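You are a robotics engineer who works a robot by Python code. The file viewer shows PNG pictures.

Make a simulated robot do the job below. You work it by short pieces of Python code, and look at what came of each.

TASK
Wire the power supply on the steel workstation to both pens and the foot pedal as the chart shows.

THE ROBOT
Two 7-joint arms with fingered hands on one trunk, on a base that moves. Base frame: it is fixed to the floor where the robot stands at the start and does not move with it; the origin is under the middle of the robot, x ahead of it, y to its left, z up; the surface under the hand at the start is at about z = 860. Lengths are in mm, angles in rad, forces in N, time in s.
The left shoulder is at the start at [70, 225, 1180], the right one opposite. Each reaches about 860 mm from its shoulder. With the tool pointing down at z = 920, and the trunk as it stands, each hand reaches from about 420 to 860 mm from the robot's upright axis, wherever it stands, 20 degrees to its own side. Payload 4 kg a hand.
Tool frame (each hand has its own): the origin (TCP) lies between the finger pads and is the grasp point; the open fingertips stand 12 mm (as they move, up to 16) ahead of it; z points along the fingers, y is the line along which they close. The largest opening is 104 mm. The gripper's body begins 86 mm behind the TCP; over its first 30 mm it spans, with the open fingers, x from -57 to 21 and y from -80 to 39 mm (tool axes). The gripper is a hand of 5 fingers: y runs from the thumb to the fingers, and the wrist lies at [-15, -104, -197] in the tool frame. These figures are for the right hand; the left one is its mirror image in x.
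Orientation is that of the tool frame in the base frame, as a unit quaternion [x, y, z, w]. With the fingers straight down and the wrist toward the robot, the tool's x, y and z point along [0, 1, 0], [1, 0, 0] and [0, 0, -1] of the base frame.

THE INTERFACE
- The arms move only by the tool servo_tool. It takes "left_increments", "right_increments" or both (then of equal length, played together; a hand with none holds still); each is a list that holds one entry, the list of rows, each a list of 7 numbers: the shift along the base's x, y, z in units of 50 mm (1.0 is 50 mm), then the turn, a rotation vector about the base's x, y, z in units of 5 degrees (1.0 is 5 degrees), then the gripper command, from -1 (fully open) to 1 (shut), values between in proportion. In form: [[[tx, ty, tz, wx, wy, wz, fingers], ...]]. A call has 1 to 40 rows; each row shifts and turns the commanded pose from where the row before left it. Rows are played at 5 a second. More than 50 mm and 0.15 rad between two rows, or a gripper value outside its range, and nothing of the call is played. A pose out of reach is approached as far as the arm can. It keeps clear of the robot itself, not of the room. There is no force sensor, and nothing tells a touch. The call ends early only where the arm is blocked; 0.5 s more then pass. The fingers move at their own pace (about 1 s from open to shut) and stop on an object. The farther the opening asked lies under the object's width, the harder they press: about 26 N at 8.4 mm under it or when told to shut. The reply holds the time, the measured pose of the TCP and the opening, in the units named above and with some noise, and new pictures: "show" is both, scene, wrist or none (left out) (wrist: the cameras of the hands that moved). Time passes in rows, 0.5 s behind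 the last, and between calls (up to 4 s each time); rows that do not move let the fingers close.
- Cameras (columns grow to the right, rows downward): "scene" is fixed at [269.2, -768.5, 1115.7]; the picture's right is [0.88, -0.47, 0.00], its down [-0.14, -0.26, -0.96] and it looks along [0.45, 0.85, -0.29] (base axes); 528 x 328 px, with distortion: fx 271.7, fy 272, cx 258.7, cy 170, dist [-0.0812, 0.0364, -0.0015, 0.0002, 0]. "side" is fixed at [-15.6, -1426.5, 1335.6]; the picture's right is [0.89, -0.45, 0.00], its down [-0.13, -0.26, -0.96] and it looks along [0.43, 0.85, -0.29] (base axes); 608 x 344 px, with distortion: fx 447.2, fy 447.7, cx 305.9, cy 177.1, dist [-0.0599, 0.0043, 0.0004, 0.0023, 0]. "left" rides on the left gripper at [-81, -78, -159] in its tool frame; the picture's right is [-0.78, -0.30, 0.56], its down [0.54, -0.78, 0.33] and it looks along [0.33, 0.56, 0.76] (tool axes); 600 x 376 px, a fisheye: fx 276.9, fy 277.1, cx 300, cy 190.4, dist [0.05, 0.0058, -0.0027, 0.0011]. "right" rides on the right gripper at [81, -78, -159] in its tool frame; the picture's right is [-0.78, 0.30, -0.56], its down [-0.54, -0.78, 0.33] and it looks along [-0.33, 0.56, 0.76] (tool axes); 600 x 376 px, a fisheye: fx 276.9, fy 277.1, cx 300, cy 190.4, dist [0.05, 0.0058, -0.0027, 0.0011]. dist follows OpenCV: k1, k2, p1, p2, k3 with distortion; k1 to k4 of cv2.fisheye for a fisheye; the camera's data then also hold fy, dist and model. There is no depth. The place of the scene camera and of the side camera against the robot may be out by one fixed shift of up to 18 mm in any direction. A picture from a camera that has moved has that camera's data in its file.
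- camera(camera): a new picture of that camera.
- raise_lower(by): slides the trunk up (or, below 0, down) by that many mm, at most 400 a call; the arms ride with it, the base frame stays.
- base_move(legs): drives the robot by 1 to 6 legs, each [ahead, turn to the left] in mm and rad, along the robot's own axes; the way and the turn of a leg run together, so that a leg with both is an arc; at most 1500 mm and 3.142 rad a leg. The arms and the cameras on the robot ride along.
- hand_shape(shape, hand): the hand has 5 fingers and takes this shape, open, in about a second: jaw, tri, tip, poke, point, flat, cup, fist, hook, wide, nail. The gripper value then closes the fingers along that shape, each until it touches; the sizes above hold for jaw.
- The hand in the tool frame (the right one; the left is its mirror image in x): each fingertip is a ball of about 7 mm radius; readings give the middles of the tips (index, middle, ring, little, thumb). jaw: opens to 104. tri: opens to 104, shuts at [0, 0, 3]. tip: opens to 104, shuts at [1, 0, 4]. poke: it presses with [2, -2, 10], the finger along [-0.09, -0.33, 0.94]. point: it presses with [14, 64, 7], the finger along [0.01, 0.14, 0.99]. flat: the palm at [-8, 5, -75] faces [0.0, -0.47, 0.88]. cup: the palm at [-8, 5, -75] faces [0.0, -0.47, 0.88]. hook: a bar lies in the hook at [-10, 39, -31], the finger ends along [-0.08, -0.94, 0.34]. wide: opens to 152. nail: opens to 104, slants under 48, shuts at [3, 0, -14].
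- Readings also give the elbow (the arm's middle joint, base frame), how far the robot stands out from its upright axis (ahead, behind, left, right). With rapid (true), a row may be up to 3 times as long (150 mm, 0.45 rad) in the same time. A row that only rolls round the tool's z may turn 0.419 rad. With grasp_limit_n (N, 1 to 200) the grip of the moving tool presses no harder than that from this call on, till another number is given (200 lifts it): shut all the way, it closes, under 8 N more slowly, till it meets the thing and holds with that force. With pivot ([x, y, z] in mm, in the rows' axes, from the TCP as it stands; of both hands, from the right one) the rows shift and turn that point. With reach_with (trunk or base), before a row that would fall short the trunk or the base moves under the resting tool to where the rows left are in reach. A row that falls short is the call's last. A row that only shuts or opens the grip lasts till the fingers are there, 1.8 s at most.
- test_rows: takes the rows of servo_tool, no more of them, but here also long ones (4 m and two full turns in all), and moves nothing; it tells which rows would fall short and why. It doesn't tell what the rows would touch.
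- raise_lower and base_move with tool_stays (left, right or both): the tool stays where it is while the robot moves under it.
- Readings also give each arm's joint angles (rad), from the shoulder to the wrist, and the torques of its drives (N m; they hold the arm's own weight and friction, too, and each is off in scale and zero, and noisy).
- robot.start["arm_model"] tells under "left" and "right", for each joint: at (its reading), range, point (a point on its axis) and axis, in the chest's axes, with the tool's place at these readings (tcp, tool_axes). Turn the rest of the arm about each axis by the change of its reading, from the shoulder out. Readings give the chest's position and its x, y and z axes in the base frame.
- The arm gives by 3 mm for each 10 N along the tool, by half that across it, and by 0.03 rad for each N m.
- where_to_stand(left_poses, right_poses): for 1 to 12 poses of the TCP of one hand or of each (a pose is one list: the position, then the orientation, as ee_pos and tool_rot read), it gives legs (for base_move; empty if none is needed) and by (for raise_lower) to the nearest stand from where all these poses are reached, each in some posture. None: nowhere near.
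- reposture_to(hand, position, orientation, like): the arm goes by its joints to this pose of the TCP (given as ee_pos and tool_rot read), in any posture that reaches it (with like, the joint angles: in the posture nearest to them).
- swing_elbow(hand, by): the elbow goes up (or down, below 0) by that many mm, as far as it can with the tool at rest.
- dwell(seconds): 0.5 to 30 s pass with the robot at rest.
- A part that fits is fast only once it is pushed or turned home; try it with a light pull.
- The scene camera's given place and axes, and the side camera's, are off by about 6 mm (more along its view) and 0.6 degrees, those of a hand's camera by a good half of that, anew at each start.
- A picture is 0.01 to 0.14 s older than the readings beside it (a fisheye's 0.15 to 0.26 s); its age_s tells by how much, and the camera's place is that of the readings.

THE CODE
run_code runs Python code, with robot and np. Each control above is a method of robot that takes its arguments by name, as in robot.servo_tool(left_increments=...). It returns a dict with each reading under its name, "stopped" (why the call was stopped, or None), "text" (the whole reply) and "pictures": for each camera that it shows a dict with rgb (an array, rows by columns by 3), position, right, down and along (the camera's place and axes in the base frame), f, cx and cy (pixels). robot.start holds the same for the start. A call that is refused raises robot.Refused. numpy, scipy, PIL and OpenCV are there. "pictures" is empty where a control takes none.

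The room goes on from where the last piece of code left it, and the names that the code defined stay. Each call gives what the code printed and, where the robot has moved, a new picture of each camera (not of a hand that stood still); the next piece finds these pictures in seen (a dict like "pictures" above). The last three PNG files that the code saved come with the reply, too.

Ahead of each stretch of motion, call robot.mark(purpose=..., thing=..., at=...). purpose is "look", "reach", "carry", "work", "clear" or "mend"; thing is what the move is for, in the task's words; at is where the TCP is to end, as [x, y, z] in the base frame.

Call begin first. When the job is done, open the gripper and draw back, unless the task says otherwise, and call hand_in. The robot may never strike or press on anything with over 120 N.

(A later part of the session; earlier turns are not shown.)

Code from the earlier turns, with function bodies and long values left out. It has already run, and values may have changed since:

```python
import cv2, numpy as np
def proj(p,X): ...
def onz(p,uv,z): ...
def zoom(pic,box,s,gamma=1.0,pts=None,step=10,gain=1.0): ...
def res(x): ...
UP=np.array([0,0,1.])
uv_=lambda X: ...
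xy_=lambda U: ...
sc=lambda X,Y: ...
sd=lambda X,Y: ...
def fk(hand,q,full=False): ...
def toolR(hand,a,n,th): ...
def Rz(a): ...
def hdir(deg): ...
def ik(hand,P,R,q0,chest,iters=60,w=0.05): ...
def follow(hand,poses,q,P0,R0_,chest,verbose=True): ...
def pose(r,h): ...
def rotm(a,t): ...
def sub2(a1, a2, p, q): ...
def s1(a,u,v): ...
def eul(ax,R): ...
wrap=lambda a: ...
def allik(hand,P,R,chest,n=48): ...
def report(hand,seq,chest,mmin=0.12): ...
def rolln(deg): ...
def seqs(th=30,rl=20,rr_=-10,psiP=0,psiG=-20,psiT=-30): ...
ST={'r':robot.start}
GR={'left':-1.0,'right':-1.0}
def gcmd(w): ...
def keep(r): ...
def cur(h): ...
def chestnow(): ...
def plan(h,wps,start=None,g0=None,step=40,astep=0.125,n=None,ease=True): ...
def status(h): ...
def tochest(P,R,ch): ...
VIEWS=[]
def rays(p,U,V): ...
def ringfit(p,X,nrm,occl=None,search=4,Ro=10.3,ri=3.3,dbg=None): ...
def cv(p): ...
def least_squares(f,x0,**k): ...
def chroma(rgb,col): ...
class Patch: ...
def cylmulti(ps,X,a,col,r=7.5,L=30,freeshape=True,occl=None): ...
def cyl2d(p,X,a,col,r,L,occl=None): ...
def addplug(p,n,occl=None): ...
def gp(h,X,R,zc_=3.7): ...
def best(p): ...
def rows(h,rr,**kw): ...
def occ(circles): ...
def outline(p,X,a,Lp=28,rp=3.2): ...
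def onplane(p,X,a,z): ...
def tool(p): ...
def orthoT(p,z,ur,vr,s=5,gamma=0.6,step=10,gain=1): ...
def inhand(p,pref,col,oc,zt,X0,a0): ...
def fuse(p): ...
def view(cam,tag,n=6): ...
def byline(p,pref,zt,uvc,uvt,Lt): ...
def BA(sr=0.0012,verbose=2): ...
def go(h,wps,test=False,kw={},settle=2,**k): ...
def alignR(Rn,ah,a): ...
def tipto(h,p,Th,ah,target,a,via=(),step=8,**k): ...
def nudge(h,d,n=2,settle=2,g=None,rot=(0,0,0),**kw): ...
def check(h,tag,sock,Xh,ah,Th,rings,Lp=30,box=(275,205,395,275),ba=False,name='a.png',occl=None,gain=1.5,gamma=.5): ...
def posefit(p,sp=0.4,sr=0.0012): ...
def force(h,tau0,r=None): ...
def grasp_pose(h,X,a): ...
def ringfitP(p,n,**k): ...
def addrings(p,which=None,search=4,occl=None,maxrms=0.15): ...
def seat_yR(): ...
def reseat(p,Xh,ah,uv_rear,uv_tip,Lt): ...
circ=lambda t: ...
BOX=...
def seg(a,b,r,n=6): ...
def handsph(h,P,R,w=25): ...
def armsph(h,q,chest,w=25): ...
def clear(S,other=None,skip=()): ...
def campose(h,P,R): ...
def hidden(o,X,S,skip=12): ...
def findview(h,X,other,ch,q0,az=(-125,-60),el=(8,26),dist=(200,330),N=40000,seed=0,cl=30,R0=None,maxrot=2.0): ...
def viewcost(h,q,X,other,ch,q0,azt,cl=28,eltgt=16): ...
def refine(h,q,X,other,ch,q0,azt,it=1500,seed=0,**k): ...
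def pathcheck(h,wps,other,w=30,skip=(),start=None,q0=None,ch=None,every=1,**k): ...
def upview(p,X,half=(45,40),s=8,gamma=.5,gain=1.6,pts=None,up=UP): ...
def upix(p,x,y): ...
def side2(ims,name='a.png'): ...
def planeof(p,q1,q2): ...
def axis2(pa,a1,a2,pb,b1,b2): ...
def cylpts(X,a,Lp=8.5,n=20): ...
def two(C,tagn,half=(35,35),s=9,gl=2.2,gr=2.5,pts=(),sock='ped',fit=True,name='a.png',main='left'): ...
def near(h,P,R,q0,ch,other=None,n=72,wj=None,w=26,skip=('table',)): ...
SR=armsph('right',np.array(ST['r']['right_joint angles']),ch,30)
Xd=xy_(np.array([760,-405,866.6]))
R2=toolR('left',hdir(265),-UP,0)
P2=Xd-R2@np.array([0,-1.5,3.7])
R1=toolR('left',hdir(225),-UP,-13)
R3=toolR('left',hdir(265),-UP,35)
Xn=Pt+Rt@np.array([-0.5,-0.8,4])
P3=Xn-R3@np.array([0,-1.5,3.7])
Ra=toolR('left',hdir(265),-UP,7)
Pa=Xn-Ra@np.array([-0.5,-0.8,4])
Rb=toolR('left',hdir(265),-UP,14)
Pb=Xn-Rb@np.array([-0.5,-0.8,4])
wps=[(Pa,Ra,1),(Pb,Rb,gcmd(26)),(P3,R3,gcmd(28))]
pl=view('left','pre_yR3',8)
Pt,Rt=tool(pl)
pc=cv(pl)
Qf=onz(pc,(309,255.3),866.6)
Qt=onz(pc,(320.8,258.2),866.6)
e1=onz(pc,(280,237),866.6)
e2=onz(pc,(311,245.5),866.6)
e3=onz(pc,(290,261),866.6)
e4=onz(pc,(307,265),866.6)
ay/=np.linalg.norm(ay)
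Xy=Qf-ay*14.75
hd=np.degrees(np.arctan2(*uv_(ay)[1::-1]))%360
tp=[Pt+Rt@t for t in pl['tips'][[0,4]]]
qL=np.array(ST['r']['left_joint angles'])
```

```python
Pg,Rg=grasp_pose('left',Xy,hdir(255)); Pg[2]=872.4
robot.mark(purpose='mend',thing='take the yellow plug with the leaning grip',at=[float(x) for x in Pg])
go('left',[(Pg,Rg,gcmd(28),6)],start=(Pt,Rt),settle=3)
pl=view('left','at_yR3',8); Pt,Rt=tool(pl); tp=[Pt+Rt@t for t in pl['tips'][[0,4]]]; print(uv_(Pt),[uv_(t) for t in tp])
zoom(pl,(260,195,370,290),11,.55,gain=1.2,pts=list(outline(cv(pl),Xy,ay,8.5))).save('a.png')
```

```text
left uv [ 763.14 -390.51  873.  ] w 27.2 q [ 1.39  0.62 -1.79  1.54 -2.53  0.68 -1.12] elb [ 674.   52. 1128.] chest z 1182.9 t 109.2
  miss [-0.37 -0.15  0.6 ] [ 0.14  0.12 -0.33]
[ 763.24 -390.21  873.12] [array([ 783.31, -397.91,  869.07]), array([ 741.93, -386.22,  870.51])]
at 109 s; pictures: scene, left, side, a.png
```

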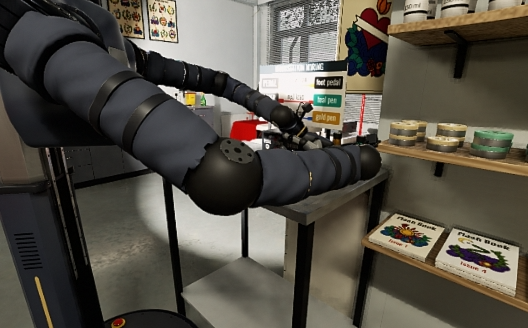

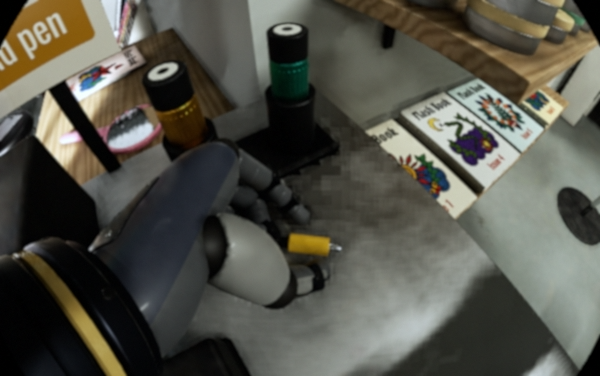

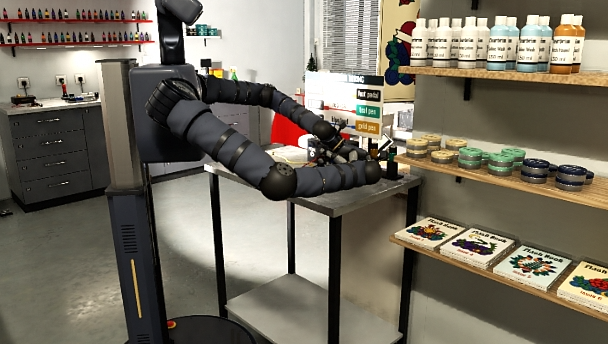

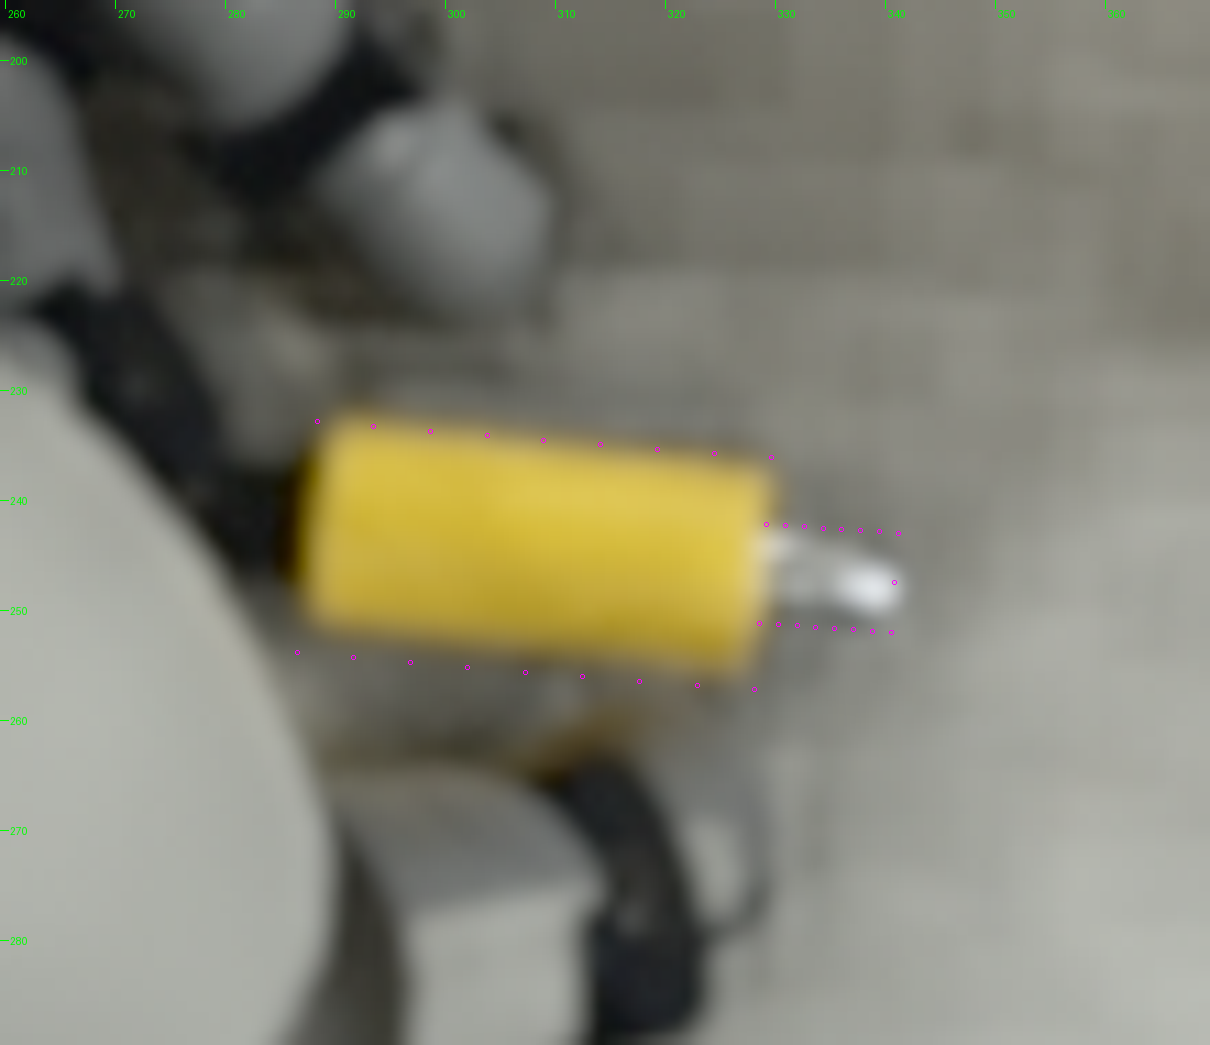

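```python
pat=pl
rows('left',[[0]*6+[1]]*2,grasp_limit_n=7)
pl=view('left','hold_yR3',8); Pt,Rt=tool(pl); print(uv_(Pt),pl['tips'][[0,4]],np.linalg.norm(pl['tips'][0]-pl['tips'][4]))
old=[v for v in VIEWS if v['tag']=='hold_yR'][0]
side2([zoom(q,(275,205,350,280),9,.55,gain=1.2) for q in (pl,old)])
```

```text
left uv [ 763.23 -390.54  873.1 ] w 8.8 q [ 1.39  0.62 -1.79  1.54 -2.53  0.68 -1.12] elb [ 674.   52. 1128.] chest z 1182.9 t 110.3
[ 763.29 -390.17  873.11] [[ -1.2   8.9   4.2]
 [  0.3 -14.5   3.2]] 23.469341703592796
at 110 s; pictures: scene, left, side, a.png
```

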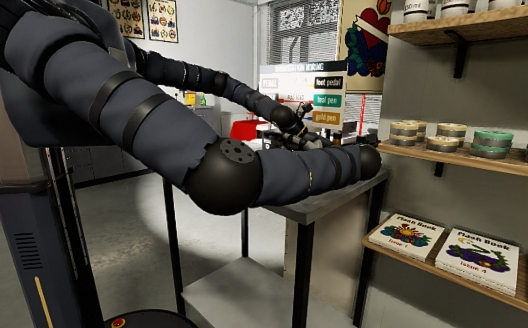

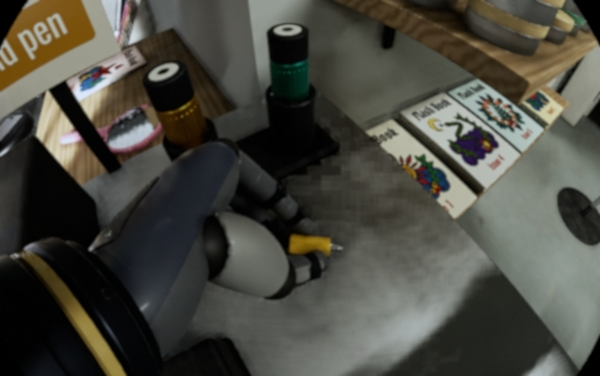

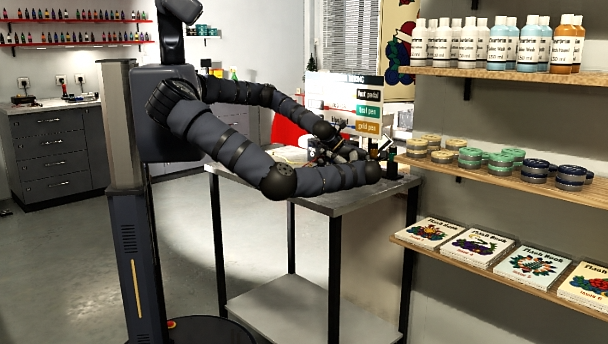

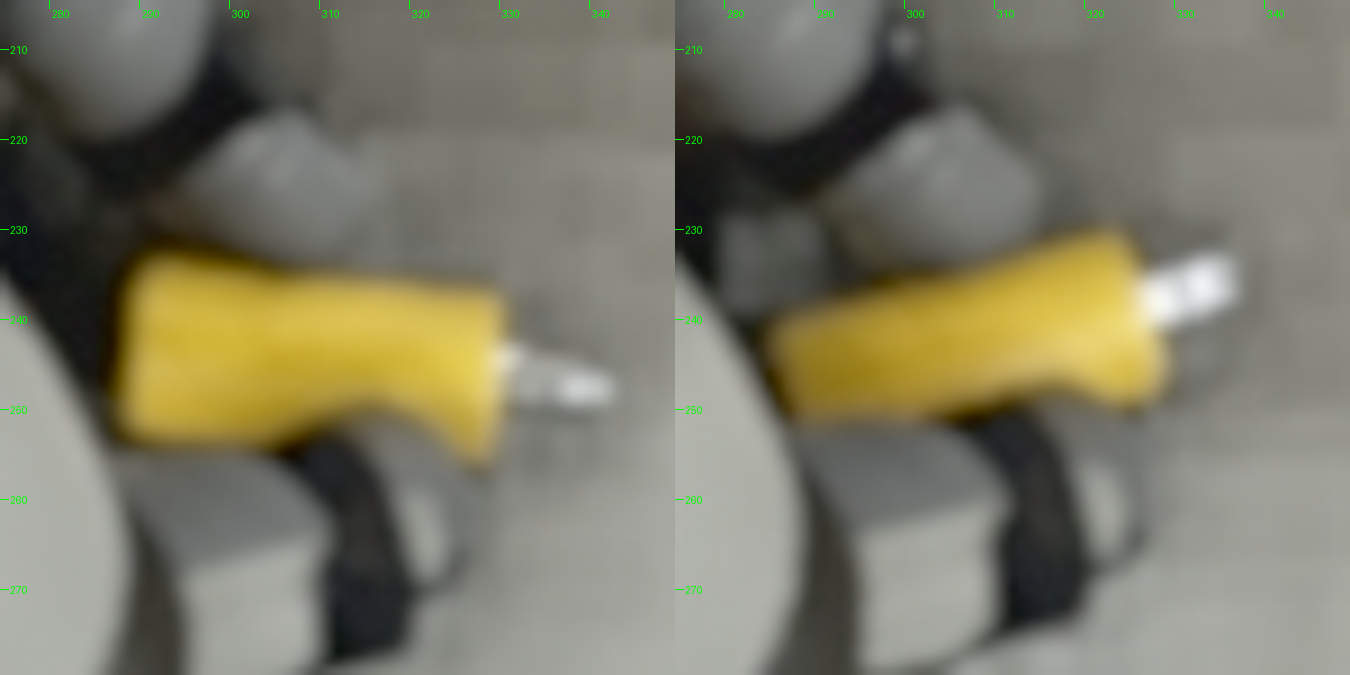

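```python
nudge('left',[-12,-18,1.5],n=3,settle=3,grasp_limit_n=16)
pl=view('left','hold_yR4',8); Pt,Rt=tool(pl); print(uv_(Pt),pl['tips'][[0,4]],np.linalg.norm(pl['tips'][0]-pl['tips'][4]))
old=[v for v in VIEWS if v['tag']=='hold_yR3'][0]
side2([zoom(q,(275,205,350,280),9,.55,gain=1.2) for q in (pl,old)])
```

```text
left uv [ 752.3 -407.6  878.8] w 4.6 q [ 1.39  0.57 -1.78  1.53 -2.54  0.72 -1.1 ] elb [ 673.   34. 1128.] chest z 1182.9 t 111.9
[ 752.81 -407.42  878.95] [[-4.3  3.9  2.9]
 [-1.1 -6.4  1.1]] 10.934806811279293
at 112 s; pictures: scene, left, side, a.png
```

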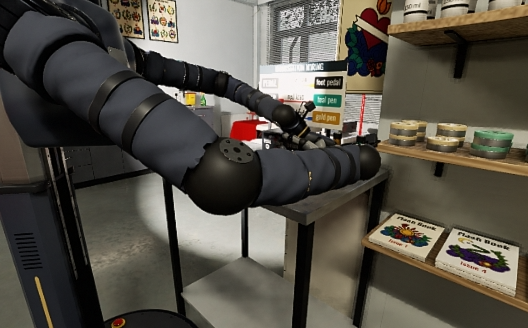

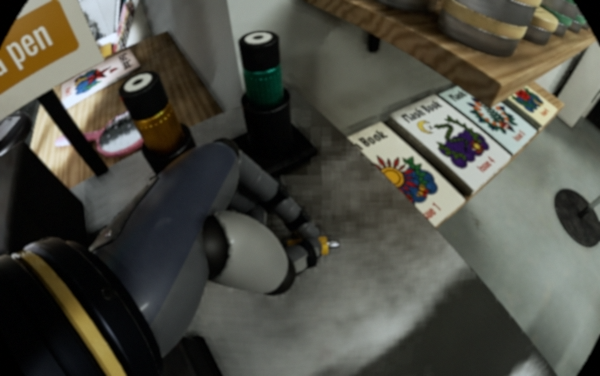

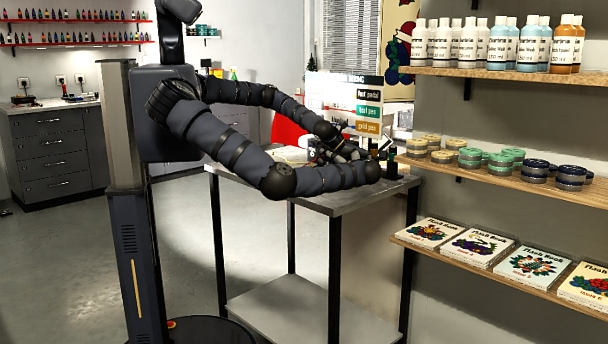

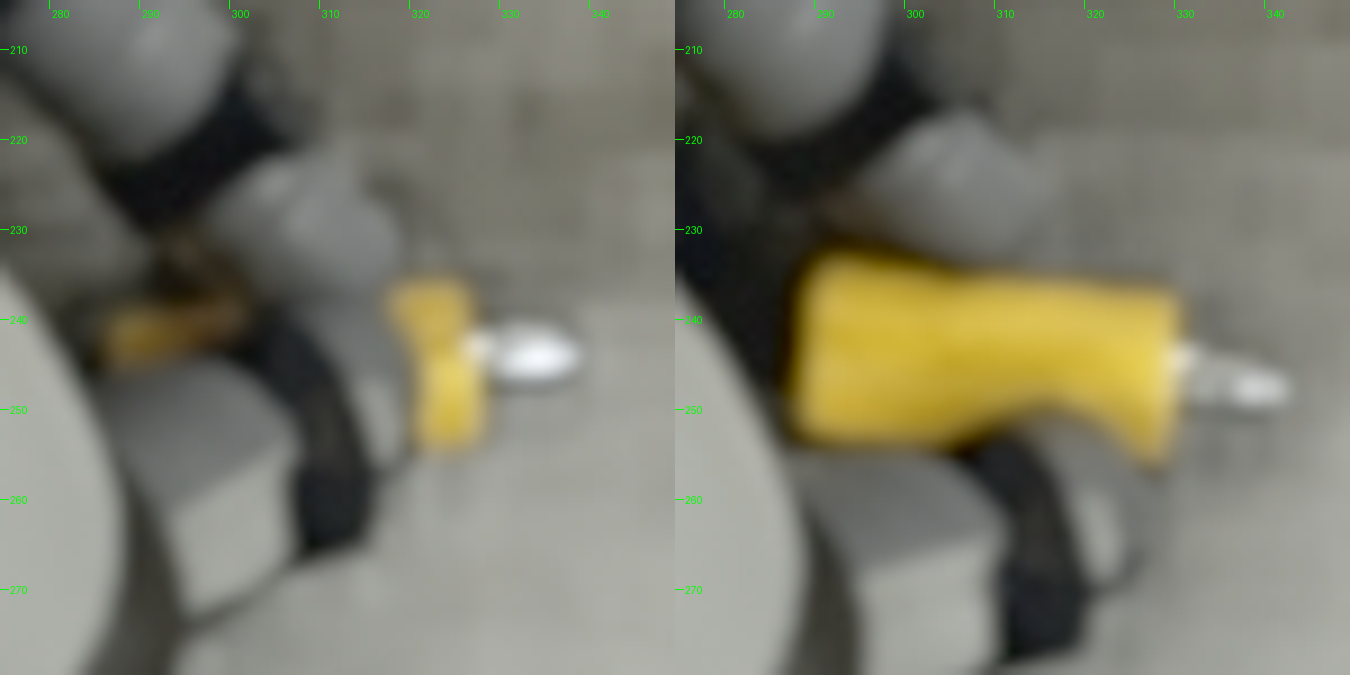

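```python
robot.mark(purpose='mend',thing='take the yellow plug with the nails under it',at=[float(x) for x in Pt])
rows('left',[[0,0,4/50,0,0,0,gcmd(26)],[0,0,6/50,0,0,0,gcmd(26)],[0,0,2/50,0,0,0,gcmd(26)]])
keep(robot.hand_shape(shape='nail',hand='left')); GR['left']=-1; print(ST['r']['left_fingertips'])
rows('left',[[0]*6+[gcmd(26)]]*2)
pl=view('left','nail1',12); Pt,Rt=tool(pl); print(uv_(Pt),pl['tips'])
tp=[Pt+Rt@t for t in pl['tips'][[0,4]]]
zoom(pl,(250,185,370,295),10,.55,gain=1.3,pts=proj(cv(pl),tp)).save('a.png')
```

```text
left uv [ 751.04 -408.99  886.2 ] w 22.5 q [ 1.41  0.58 -1.78  1.54 -2.51  0.73 -1.11] elb [ 677.   34. 1133.] chest z 1182.3 t 112.9
[[0.3, 54.6, 3.4], [8.9, -3.2, -46.9], [25.4, -7.3, -55.8], [36.3, -9.4, -62.1], [0.0, -58.6, 1.8]]
left uv [ 751.14 -409.02  886.1 ] w 25.4 q [ 1.41  0.58 -1.78  1.54 -2.51  0.73 -1.11] elb [ 677.   34. 1133.] chest z 1182.3 t 116.4
[ 751.83 -408.36  886.13] [[ -1.2  19.4 -12.4]
 [  8.9  -3.2 -46.9]
 [ 25.4  -7.3 -55.8]
 [ 35.9  -7.8 -61.5]
 [ -2.1 -21.1 -15.5]]
at 116 s; pictures: scene, left, side, a.png
```

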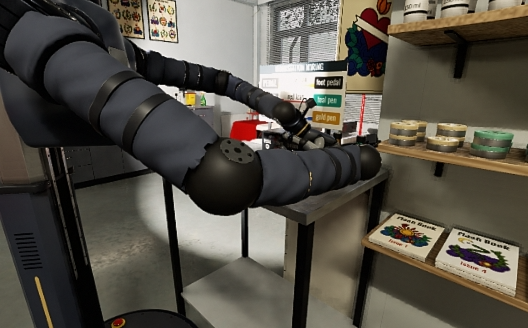

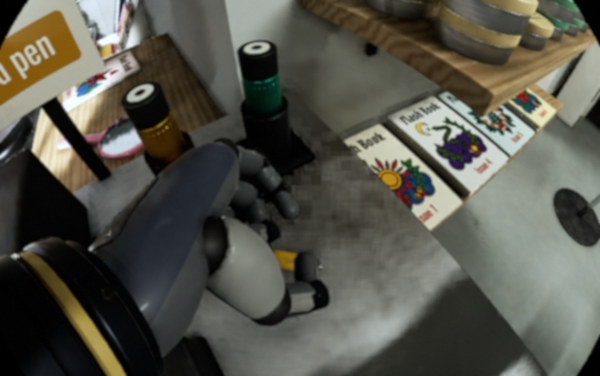

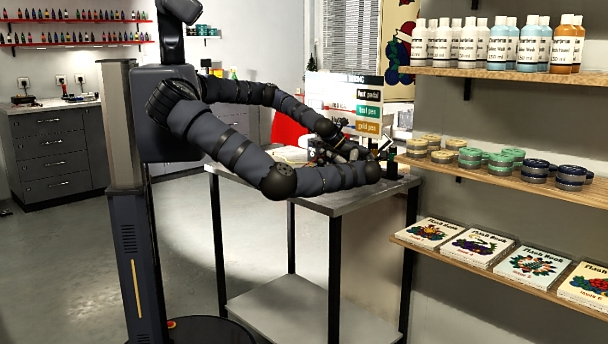

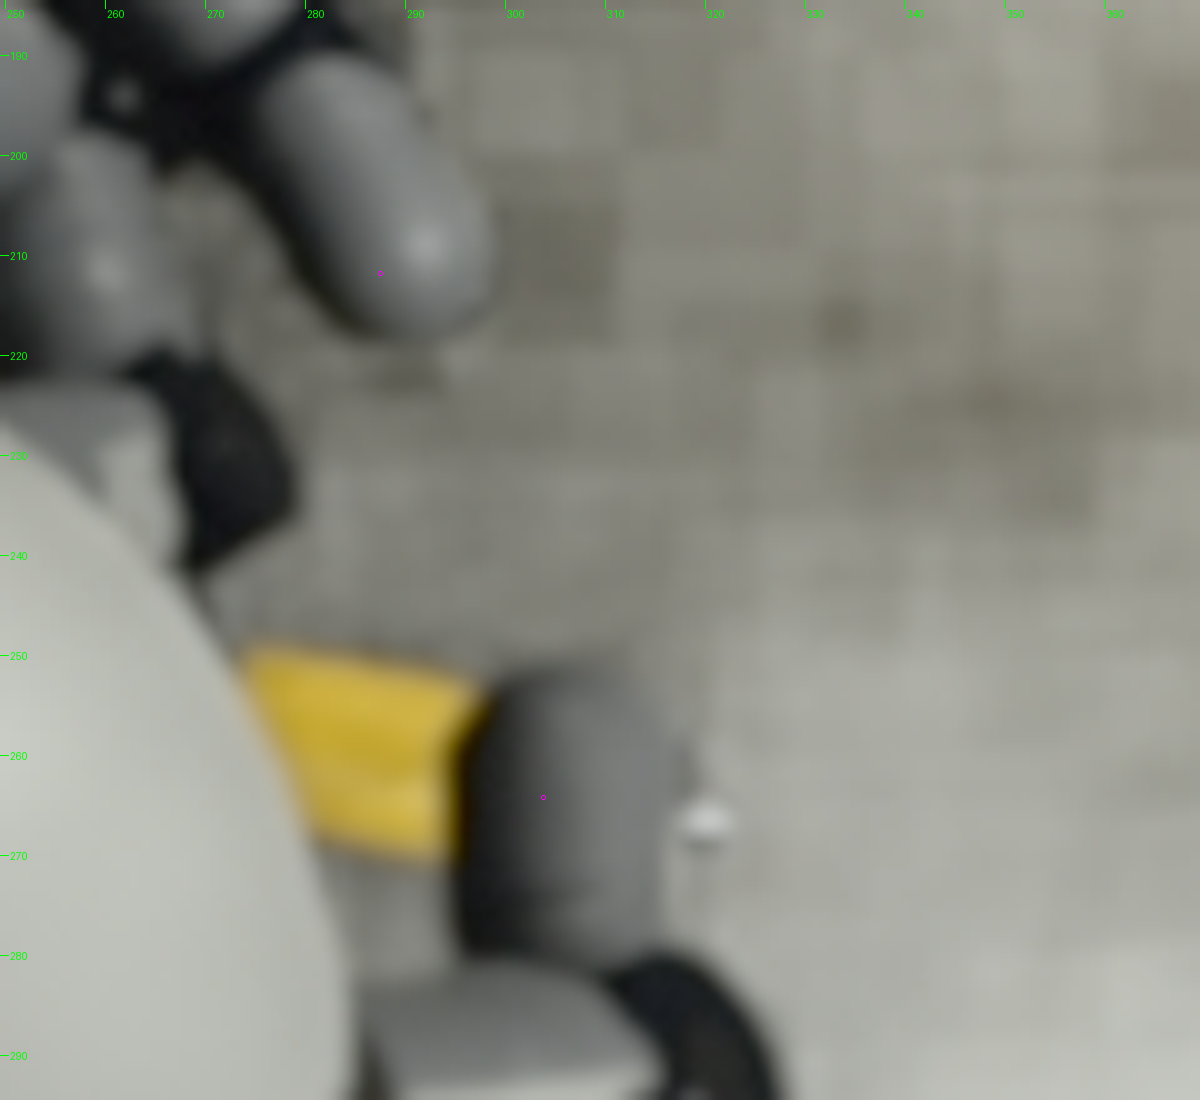

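```python
pc=cv(pl)
Qt=onz(pc,(322.5,267.2),866.6); e1=onz(pc,(276,249.3),866.6); e2=onz(pc,(297,252.6),866.6); e3=onz(pc,(281,268),866.6); e4=onz(pc,(293,270.6),866.6)
m=onz(pc,(284,259.6),866.6); ay=(Qt-m)/np.linalg.norm(Qt-m); Xy=Qt-ay*23.25
print(uv_(Xy),np.degrees(np.arctan2(*uv_(ay)[1::-1]))%360,np.degrees(np.arctan2(*uv_(e2-e1)[1::-1]))%360)
vr=[v for v in VIEWS if v['tag']=='Rslip6'][0]; vl=[v for v in VIEWS if v['tag']=='Lslip6'][0]; P6,R6=tool(vl)
pts=[P6+R6@np.array([x,y,z]) for x in (-6,11,28,43) for y in (45,) for z in range(-70,1,10)]
upview(vr,P6+R6@np.array([15,40,-30]),(60,55),9,gain=2,pts=pts).save('a.png')
prn=view('right','nailR',12); c=proj(cv(prn),Pt); print(c)
zoom(pl,(200,120,340,300),6,.55,gain=1.6,pts=proj(pc,[Pt+Rt@np.array([x,y,z]) for x in (-6,11,28) for y in (45,) for z in range(-40,1,10)])).save('b.png')
```

```text
[ 750.5  -395.97  866.6 ] 225.3874605256691 228.09379788349884
[247.15 -65.96]
at 116 s; pictures: a.png, b.png
```

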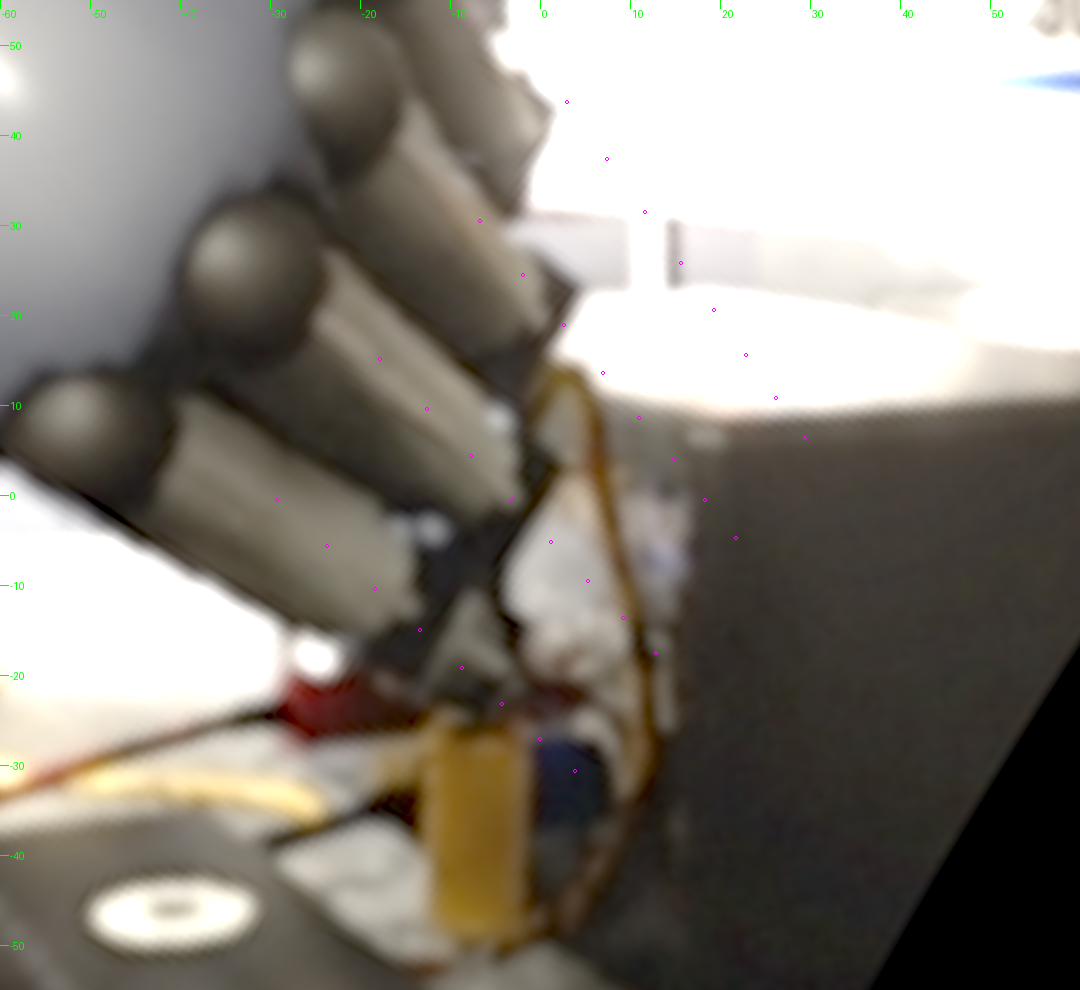

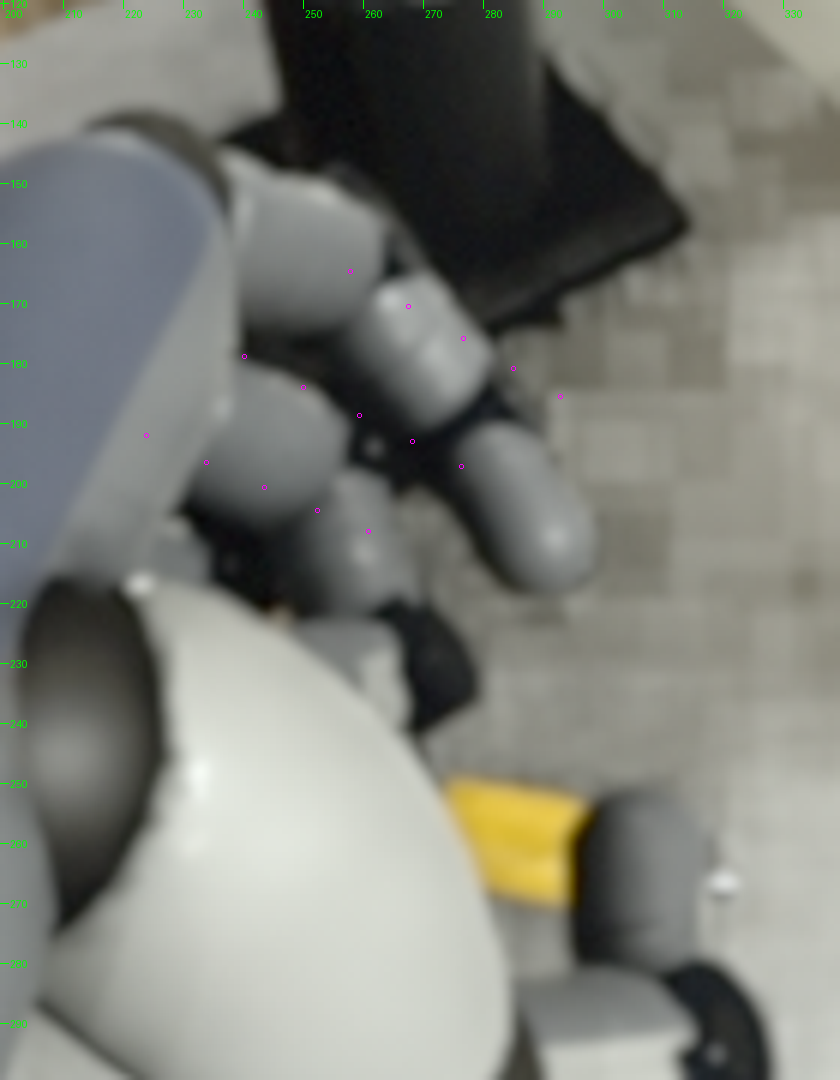

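```python
def handsph(h,P,R,w=25,nail=None):
    nail=ST['r'][h+'_shape']=='nail' if nail is None else nail
    s=1 if h=='right' else -1; m=np.array([s,1,1.])
    L=seg([-15,-104,-197],[-15,-55,-140],42,3)+seg([-2,-45,-125],[-2,5,-90],26,3)+seg([-34,-45,-125],[-34,5,-90],25,3)+seg([8,33,-80],[-45,30,-88],13,4)+[(np.array([81,-78,-165.]),24)]
    L+=seg([-11,46,-44],[-11,10,-42],9.5,3)+seg([-28,44,-54],[-27,5,-52],9.5,3)+seg([-44,38,-64],[-38,0,-62],9,3)
    if nail: L+=seg([6,33,-80],[6,52,-36],10,3)+seg([6,52,-36],[2,w/2+8,-13],8.5,4)+seg([4,-45,-80],[3,-w/2-30,-26],12,4)+seg([3,-w/2-30,-26],[2,-w/2-8,-15],9,3)
    else: L+=seg([6,33,-80],[6,46,-35],10,3)+seg([6,46,-35],[1,w/2+8,4],8.5,5)+seg([2,-42,-75],[0,-w/2-8,2],10,6)
    return [(P+R@(np.array(p)*m),r) for p,r in L]
BOX.pop('pens',None)
_clear0=clear
CYL={'gold':((854.9,-352.4),14,975),'teal':((855.2,-436.2),14,975),'goldh':((854.9,-352.4),21,922),'tealh':((855.2,-436.2),21,922)}
def clearall(S,other=None):
    C=np.array([uv_(p) for p,r in S]); r=np.array([r for p,r in S]); out={}
    for k,b in BOX.items():
        b=np.array(b,float); out[k]=(np.linalg.norm(np.maximum(0,np.maximum(b[:,0]-C,C-b[:,1])),axis=1)-r).min()
    for k,(c,rr,zt) in CYL.items():
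        out[k]=(np.hypot(np.maximum(0,np.linalg.norm(C[:,:2]-c,axis=1)-rr),np.maximum(0,C[:,2]-zt))-r).min()
    if other is not None:
        C2=np.array([uv_(p) for p,r in other]); r2=np.array([r for p,r in other]); out['arm']=(np.linalg.norm(C[:,None]-C2[None],axis=2)-r[:,None]-r2[None]).min()
    return out
def clear(S,other=None,skip=()):
    out={k:v for k,v in clearall(S,other).items() if k not in skip}; k=min(out,key=out.get); return out[k],k
NM=np.array([-1.6,-0.8,-14.])
SR=armsph('right',np.array(ST['r']['right_joint angles']),chestnow(),30); qL=np.array(ST['r']['left_joint angles'])
print({k:int(v) for k,v in clearall(handsph('left',Pt,Rt,26),SR).items()})
for h_ in (226,232,240):
  for t in (20,27,35):
    R=toolR('left',hdir(h_),-UP,t); P=Xy+[0,0,2.4]-R@NM; H=handsph('left',P,R,26); b=near('left',P,R,qL,chestnow(),SR)
    print(h_,t,uv_(P).round(),b and (round(b[0],2),b[1].round(1)),{k:int(v) for k,v in clearall(H,SR).items() if v<40})
```

```text
{'table': 29, 'pedal': 35, 'psu': 60, 'holder': 31, 'chart': 98, 'shelf': 116, 'shelf2': 207, 'wall': 113, 'gold': 24, 'teal': 33, 'goldh': 17, 'tealh': 26, 'arm': 105}
226 20 [ 749. -399.  855.] (np.float64(0.68), array([ 1.5,  0.5, -1.9,  1.3, -1.9,  0.5, -2.1])) {'table': 0, 'pedal': 33, 'holder': 14, 'gold': 10, 'teal': 35, 'goldh': 3, 'tealh': 28}
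226 27 [ 748. -400.  856.] (np.float64(0.75), array([ 1.4,  0.6, -1.8,  1.3, -1.8,  0.5, -2.2])) {'table': 0, 'pedal': 29, 'psu': 31, 'holder': 8, 'gold': 4, 'teal': 34, 'goldh': -2, 'tealh': 27}
226 35 [ 746. -401.  857.] (np.float64(0.53), array([ 1.2,  0.6, -1.5,  1.3, -1.7,  0.5, -2.5])) {'table': 0, 'pedal': 25, 'psu': 10, 'holder': 0, 'gold': 0, 'teal': 35, 'goldh': -6, 'tealh': 28}
232 20 [ 749. -399.  855.] (np.float64(0.67), array([ 1.5,  0.5, -1.9,  1.4, -2.1,  0.6, -1.8])) {'table': 0, 'pedal': 35, 'holder': 14, 'gold': 11, 'teal': 37, 'goldh': 4, 'tealh': 30}
232 27 [ 748. -400.  856.] (np.float64(0.59), array([ 1.5,  0.5, -2. ,  1.4, -2. ,  0.4, -1.8])) {'table': 0, 'pedal': 30, 'psu': 38, 'holder': 8, 'gold': 7, 'teal': 36, 'goldh': 0, 'tealh': 29}
232 35 [ 747. -402.  857.] (np.float64(0.71), array([ 1.4,  0.6, -1.9,  1.4, -1.9,  0.3, -2. ])) {'table': 0, 'pedal': 25, 'psu': 18, 'holder': 0, 'gold': 3, 'teal': 35, 'goldh': -3, 'tealh': 28}
240 20 [ 750. -399.  855.] (np.float64(0.62), array([ 1.5,  0.5, -1.9,  1.4, -2.2,  0.7, -1.6])) {'table': 0, 'pedal': 35, 'holder': 15, 'gold': 16, 'teal': 35, 'goldh': 9, 'tealh': 28}
240 27 [ 749. -401.  856.] (np.float64(0.6), array([ 1.5,  0.5, -1.9,  1.4, -2.3,  0.5, -1.5])) {'table': 0, 'pedal': 30, 'holder': 9, 'gold': 13, 'teal': 35, 'goldh': 6, 'tealh': 28}
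240 35 [ 748. -402.  857.] (np.float64(0.54), array([ 1.5,  0.6, -2. ,  1.4, -2.3,  0.4, -1.4])) {'table': 0, 'pedal': 21, 'psu': 30, 'holder': 1, 'gold': 11, 'teal': 34, 'goldh': 4, 'tealh': 27}
at 116 s; pictures: none, as the robot has not moved
```

```python
Rg=toolR('left',hdir(238),-UP,24); Pg=Xy+[0,0,7.0]-Rg@NM
Pa=Xy+[0,0,22]-Rg@NM
wps=[(Pa,Rg,gcmd(26),10),(Pg,Rg,gcmd(26),7)]
pathcheck('left',wps,SR,skip=('table',),w=26)
go('left',wps,start=(Pt,Rt),settle=3)
pl=view('left','nail2',12); Pt,Rt=tool(pl); tau0=np.array(ST['r']['left_joint torques'])
tp=[Pt+Rt@t for t in pl['tips'][[0,4]]]; print(pl['tips'][[0,4]],[uv_(t) for t in tp])
zoom(pl,(250,185,370,295),10,.55,gain=1.3,pts=list(proj(cv(pl),tp))+list(outline(cv(pl),Xy,ay,8.5))).save('a.png')
```

```text
[(0, 15, 'goldh', 0.4), (1, 12, 'goldh', 0.5), (2, 10, 'goldh', 0.53), (3, 9, 'goldh', 0.45), (4, 6, 'goldh', 0.46), (5, 5, 'goldh', 0.46), (6, 5, 'goldh', 0.47)]
left uv [ 747.25 -399.79  858.3 ] w 25.1 q [ 1.5   0.53 -1.94  1.44 -2.21  0.56 -1.58] elb [ 676.   20. 1159.] chest z 1182.3 t 118.6
  miss [-1.69  0.19 -1.86] [ 0.   -0.11  0.17]
[[ -1.2  19.4 -12.4]
 [ -2.1 -21.1 -15.5]] [array([ 765.76, -405.93,  870.44]), array([ 731.56, -384.22,  873.58])]
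at 119 s; pictures: scene, left, side, a.png
```

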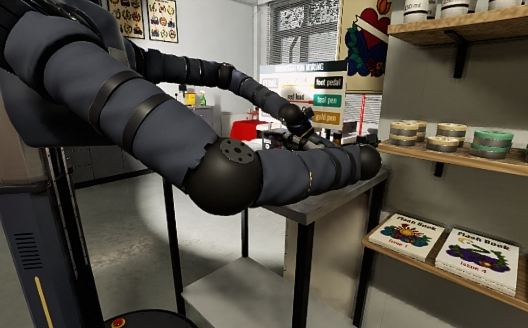

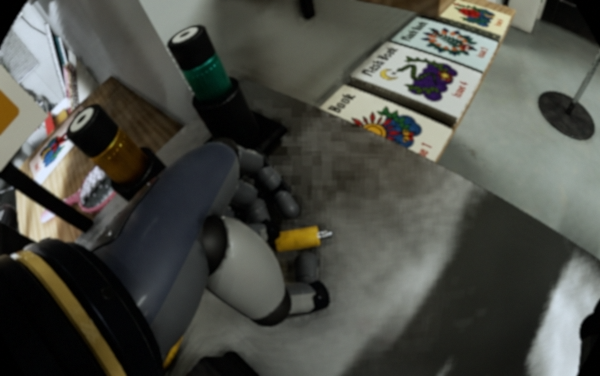

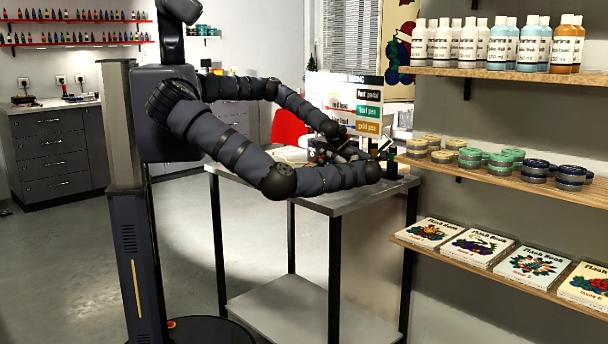

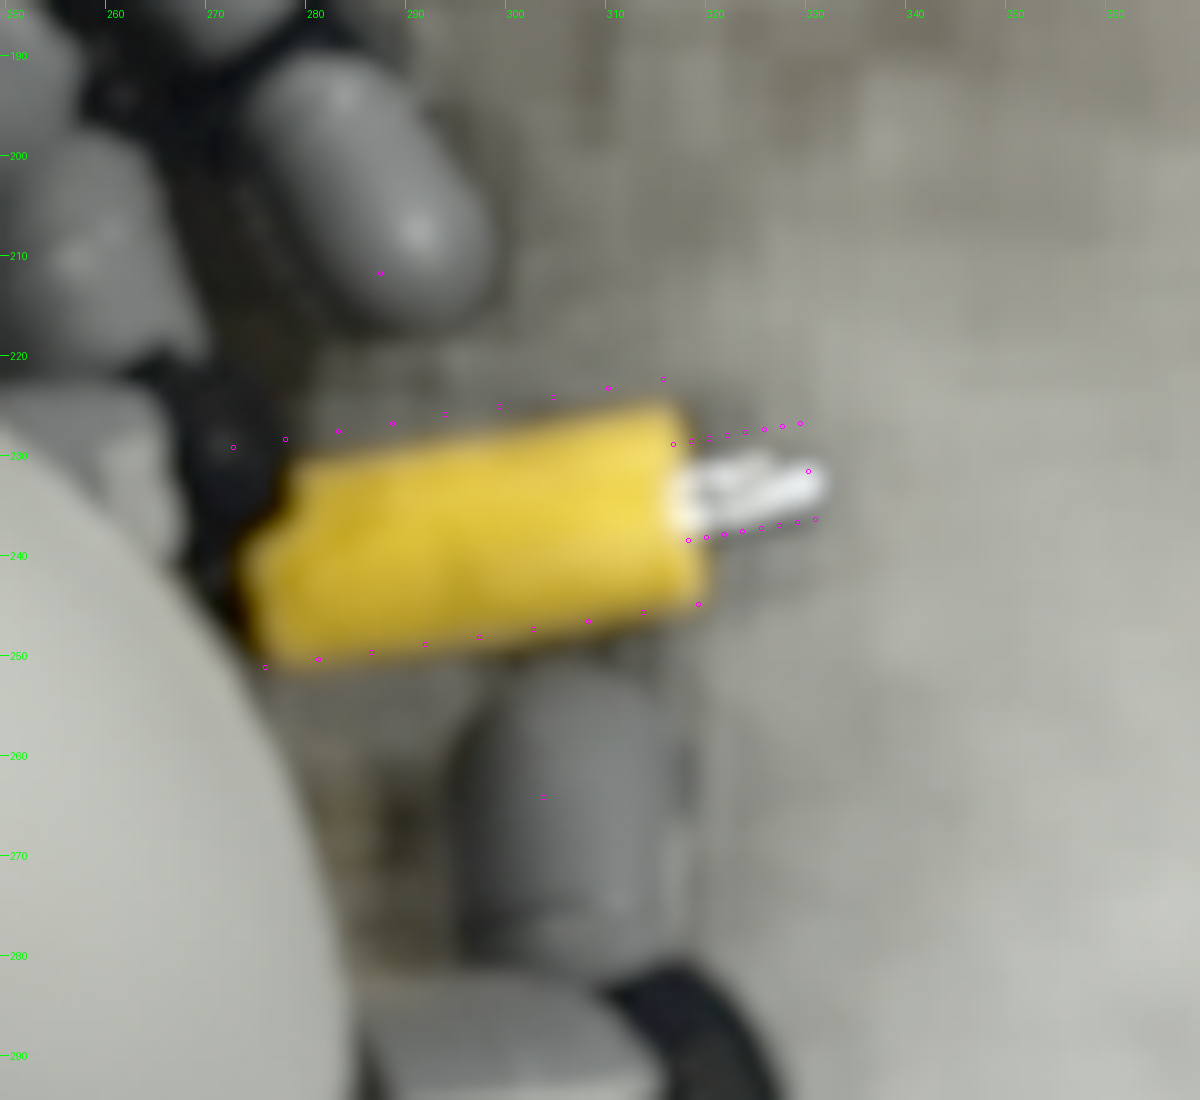

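```python
nudge('left',[0.8,-0.3,-4],n=2,settle=2); print(force('left',tau0))
pl=view('left','nail3',12); Pt,Rt=tool(pl)
tp=[Pt+Rt@t for t in pl['tips'][[0,4]]]; print(uv_(Pt),pl['tips'][[0,4]],[uv_(t) for t in tp])
zoom(pl,(250,185,370,295),10,.55,gain=1.3,pts=list(proj(cv(pl),tp))+list(outline(cv(pl),Xy,ay,8.5))).save('a.png')
```

```text
left uv [ 748.89 -398.52  855.2 ] w 25.1 q [ 1.49  0.53 -1.94  1.43 -2.22  0.56 -1.58] elb [ 677.   18. 1155.] chest z 1182.3 t 119.5
[-0.22  0.67 -0.14]
[ 749.27 -398.92  855.21] [[ -1.2  19.4 -12.4]
 [ -2.1 -21.1 -15.5]] [array([ 767.82, -405.79,  867.06]), array([ 733.63, -384.06,  870.19])]
at 120 s; pictures: scene, left, side, a.png
```

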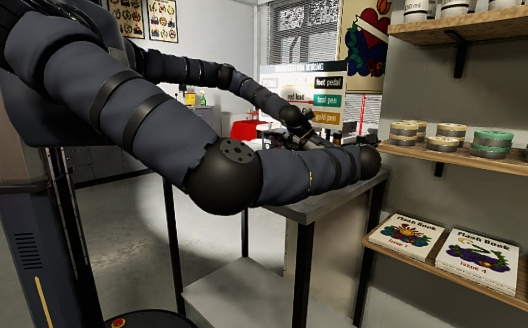

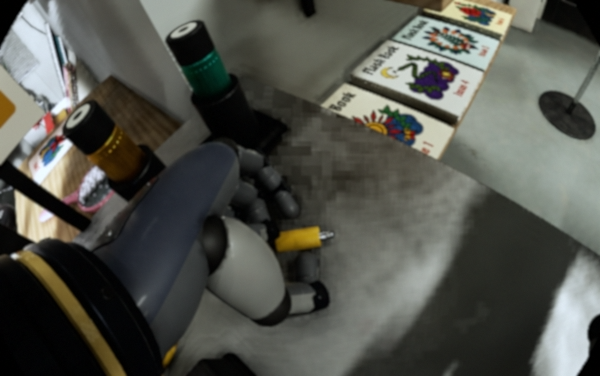

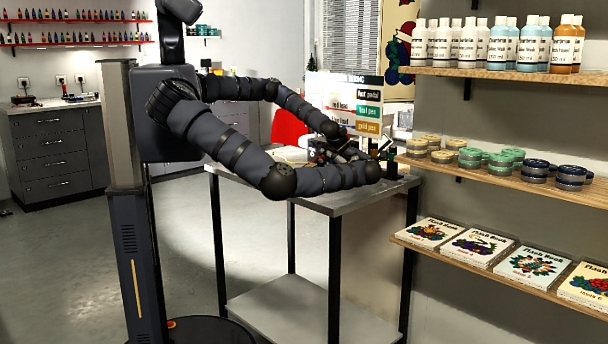

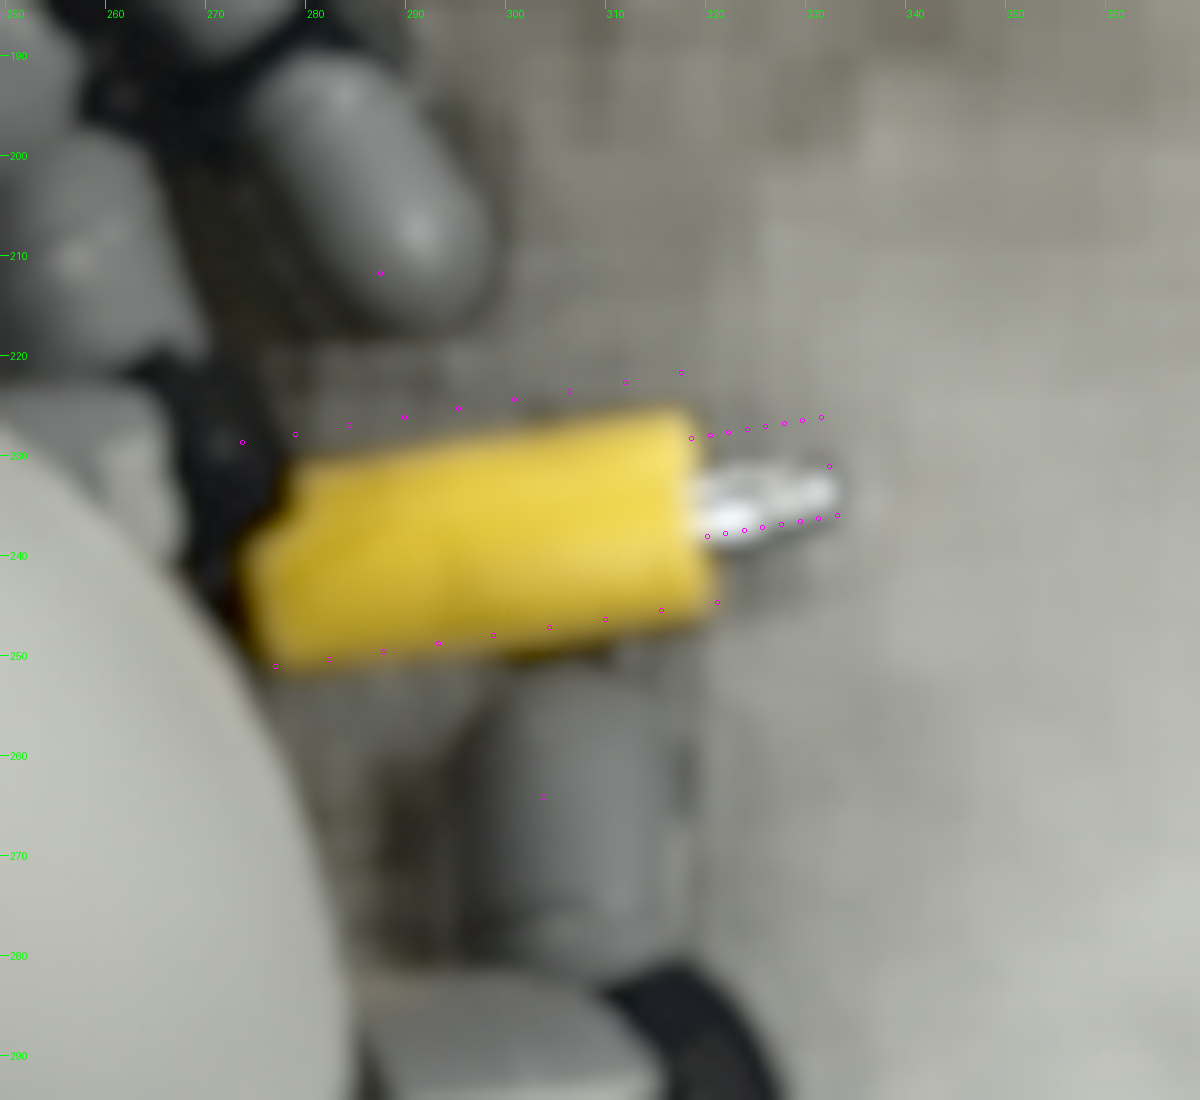

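```python
nudge('left',[0,0,-3],n=2,settle=2); print(force('left',tau0))
pl=view('left','nail4',12); Pt,Rt=tool(pl)
tp=[Pt+Rt@t for t in pl['tips'][[0,4]]]; print(uv_(Pt),pl['tips'][[0,4]],[uv_(t) for t in tp])
zoom(pl,(250,185,370,295),10,.55,gain=1.3,pts=list(proj(cv(pl),tp))+list(outline(cv(pl),Xy,ay,8.5))).save('a.png')
```

```text
left uv [ 749.69 -401.06  853.9 ] w 25.8 q [ 1.49  0.52 -1.94  1.42 -2.21  0.56 -1.59] elb [ 676.   15. 1150.] chest z 1182.4 t 120.5
[ 0.09  0.49 -2.42]
[ 749.82 -400.67  854.1 ] [[ -1.2  19.4 -12.4]
 [ -2.1 -21.1 -15.5]] [array([ 768.36, -407.54,  865.95]), array([ 734.18, -385.81,  869.08])]
at 121 s; pictures: scene, side, a.png
```

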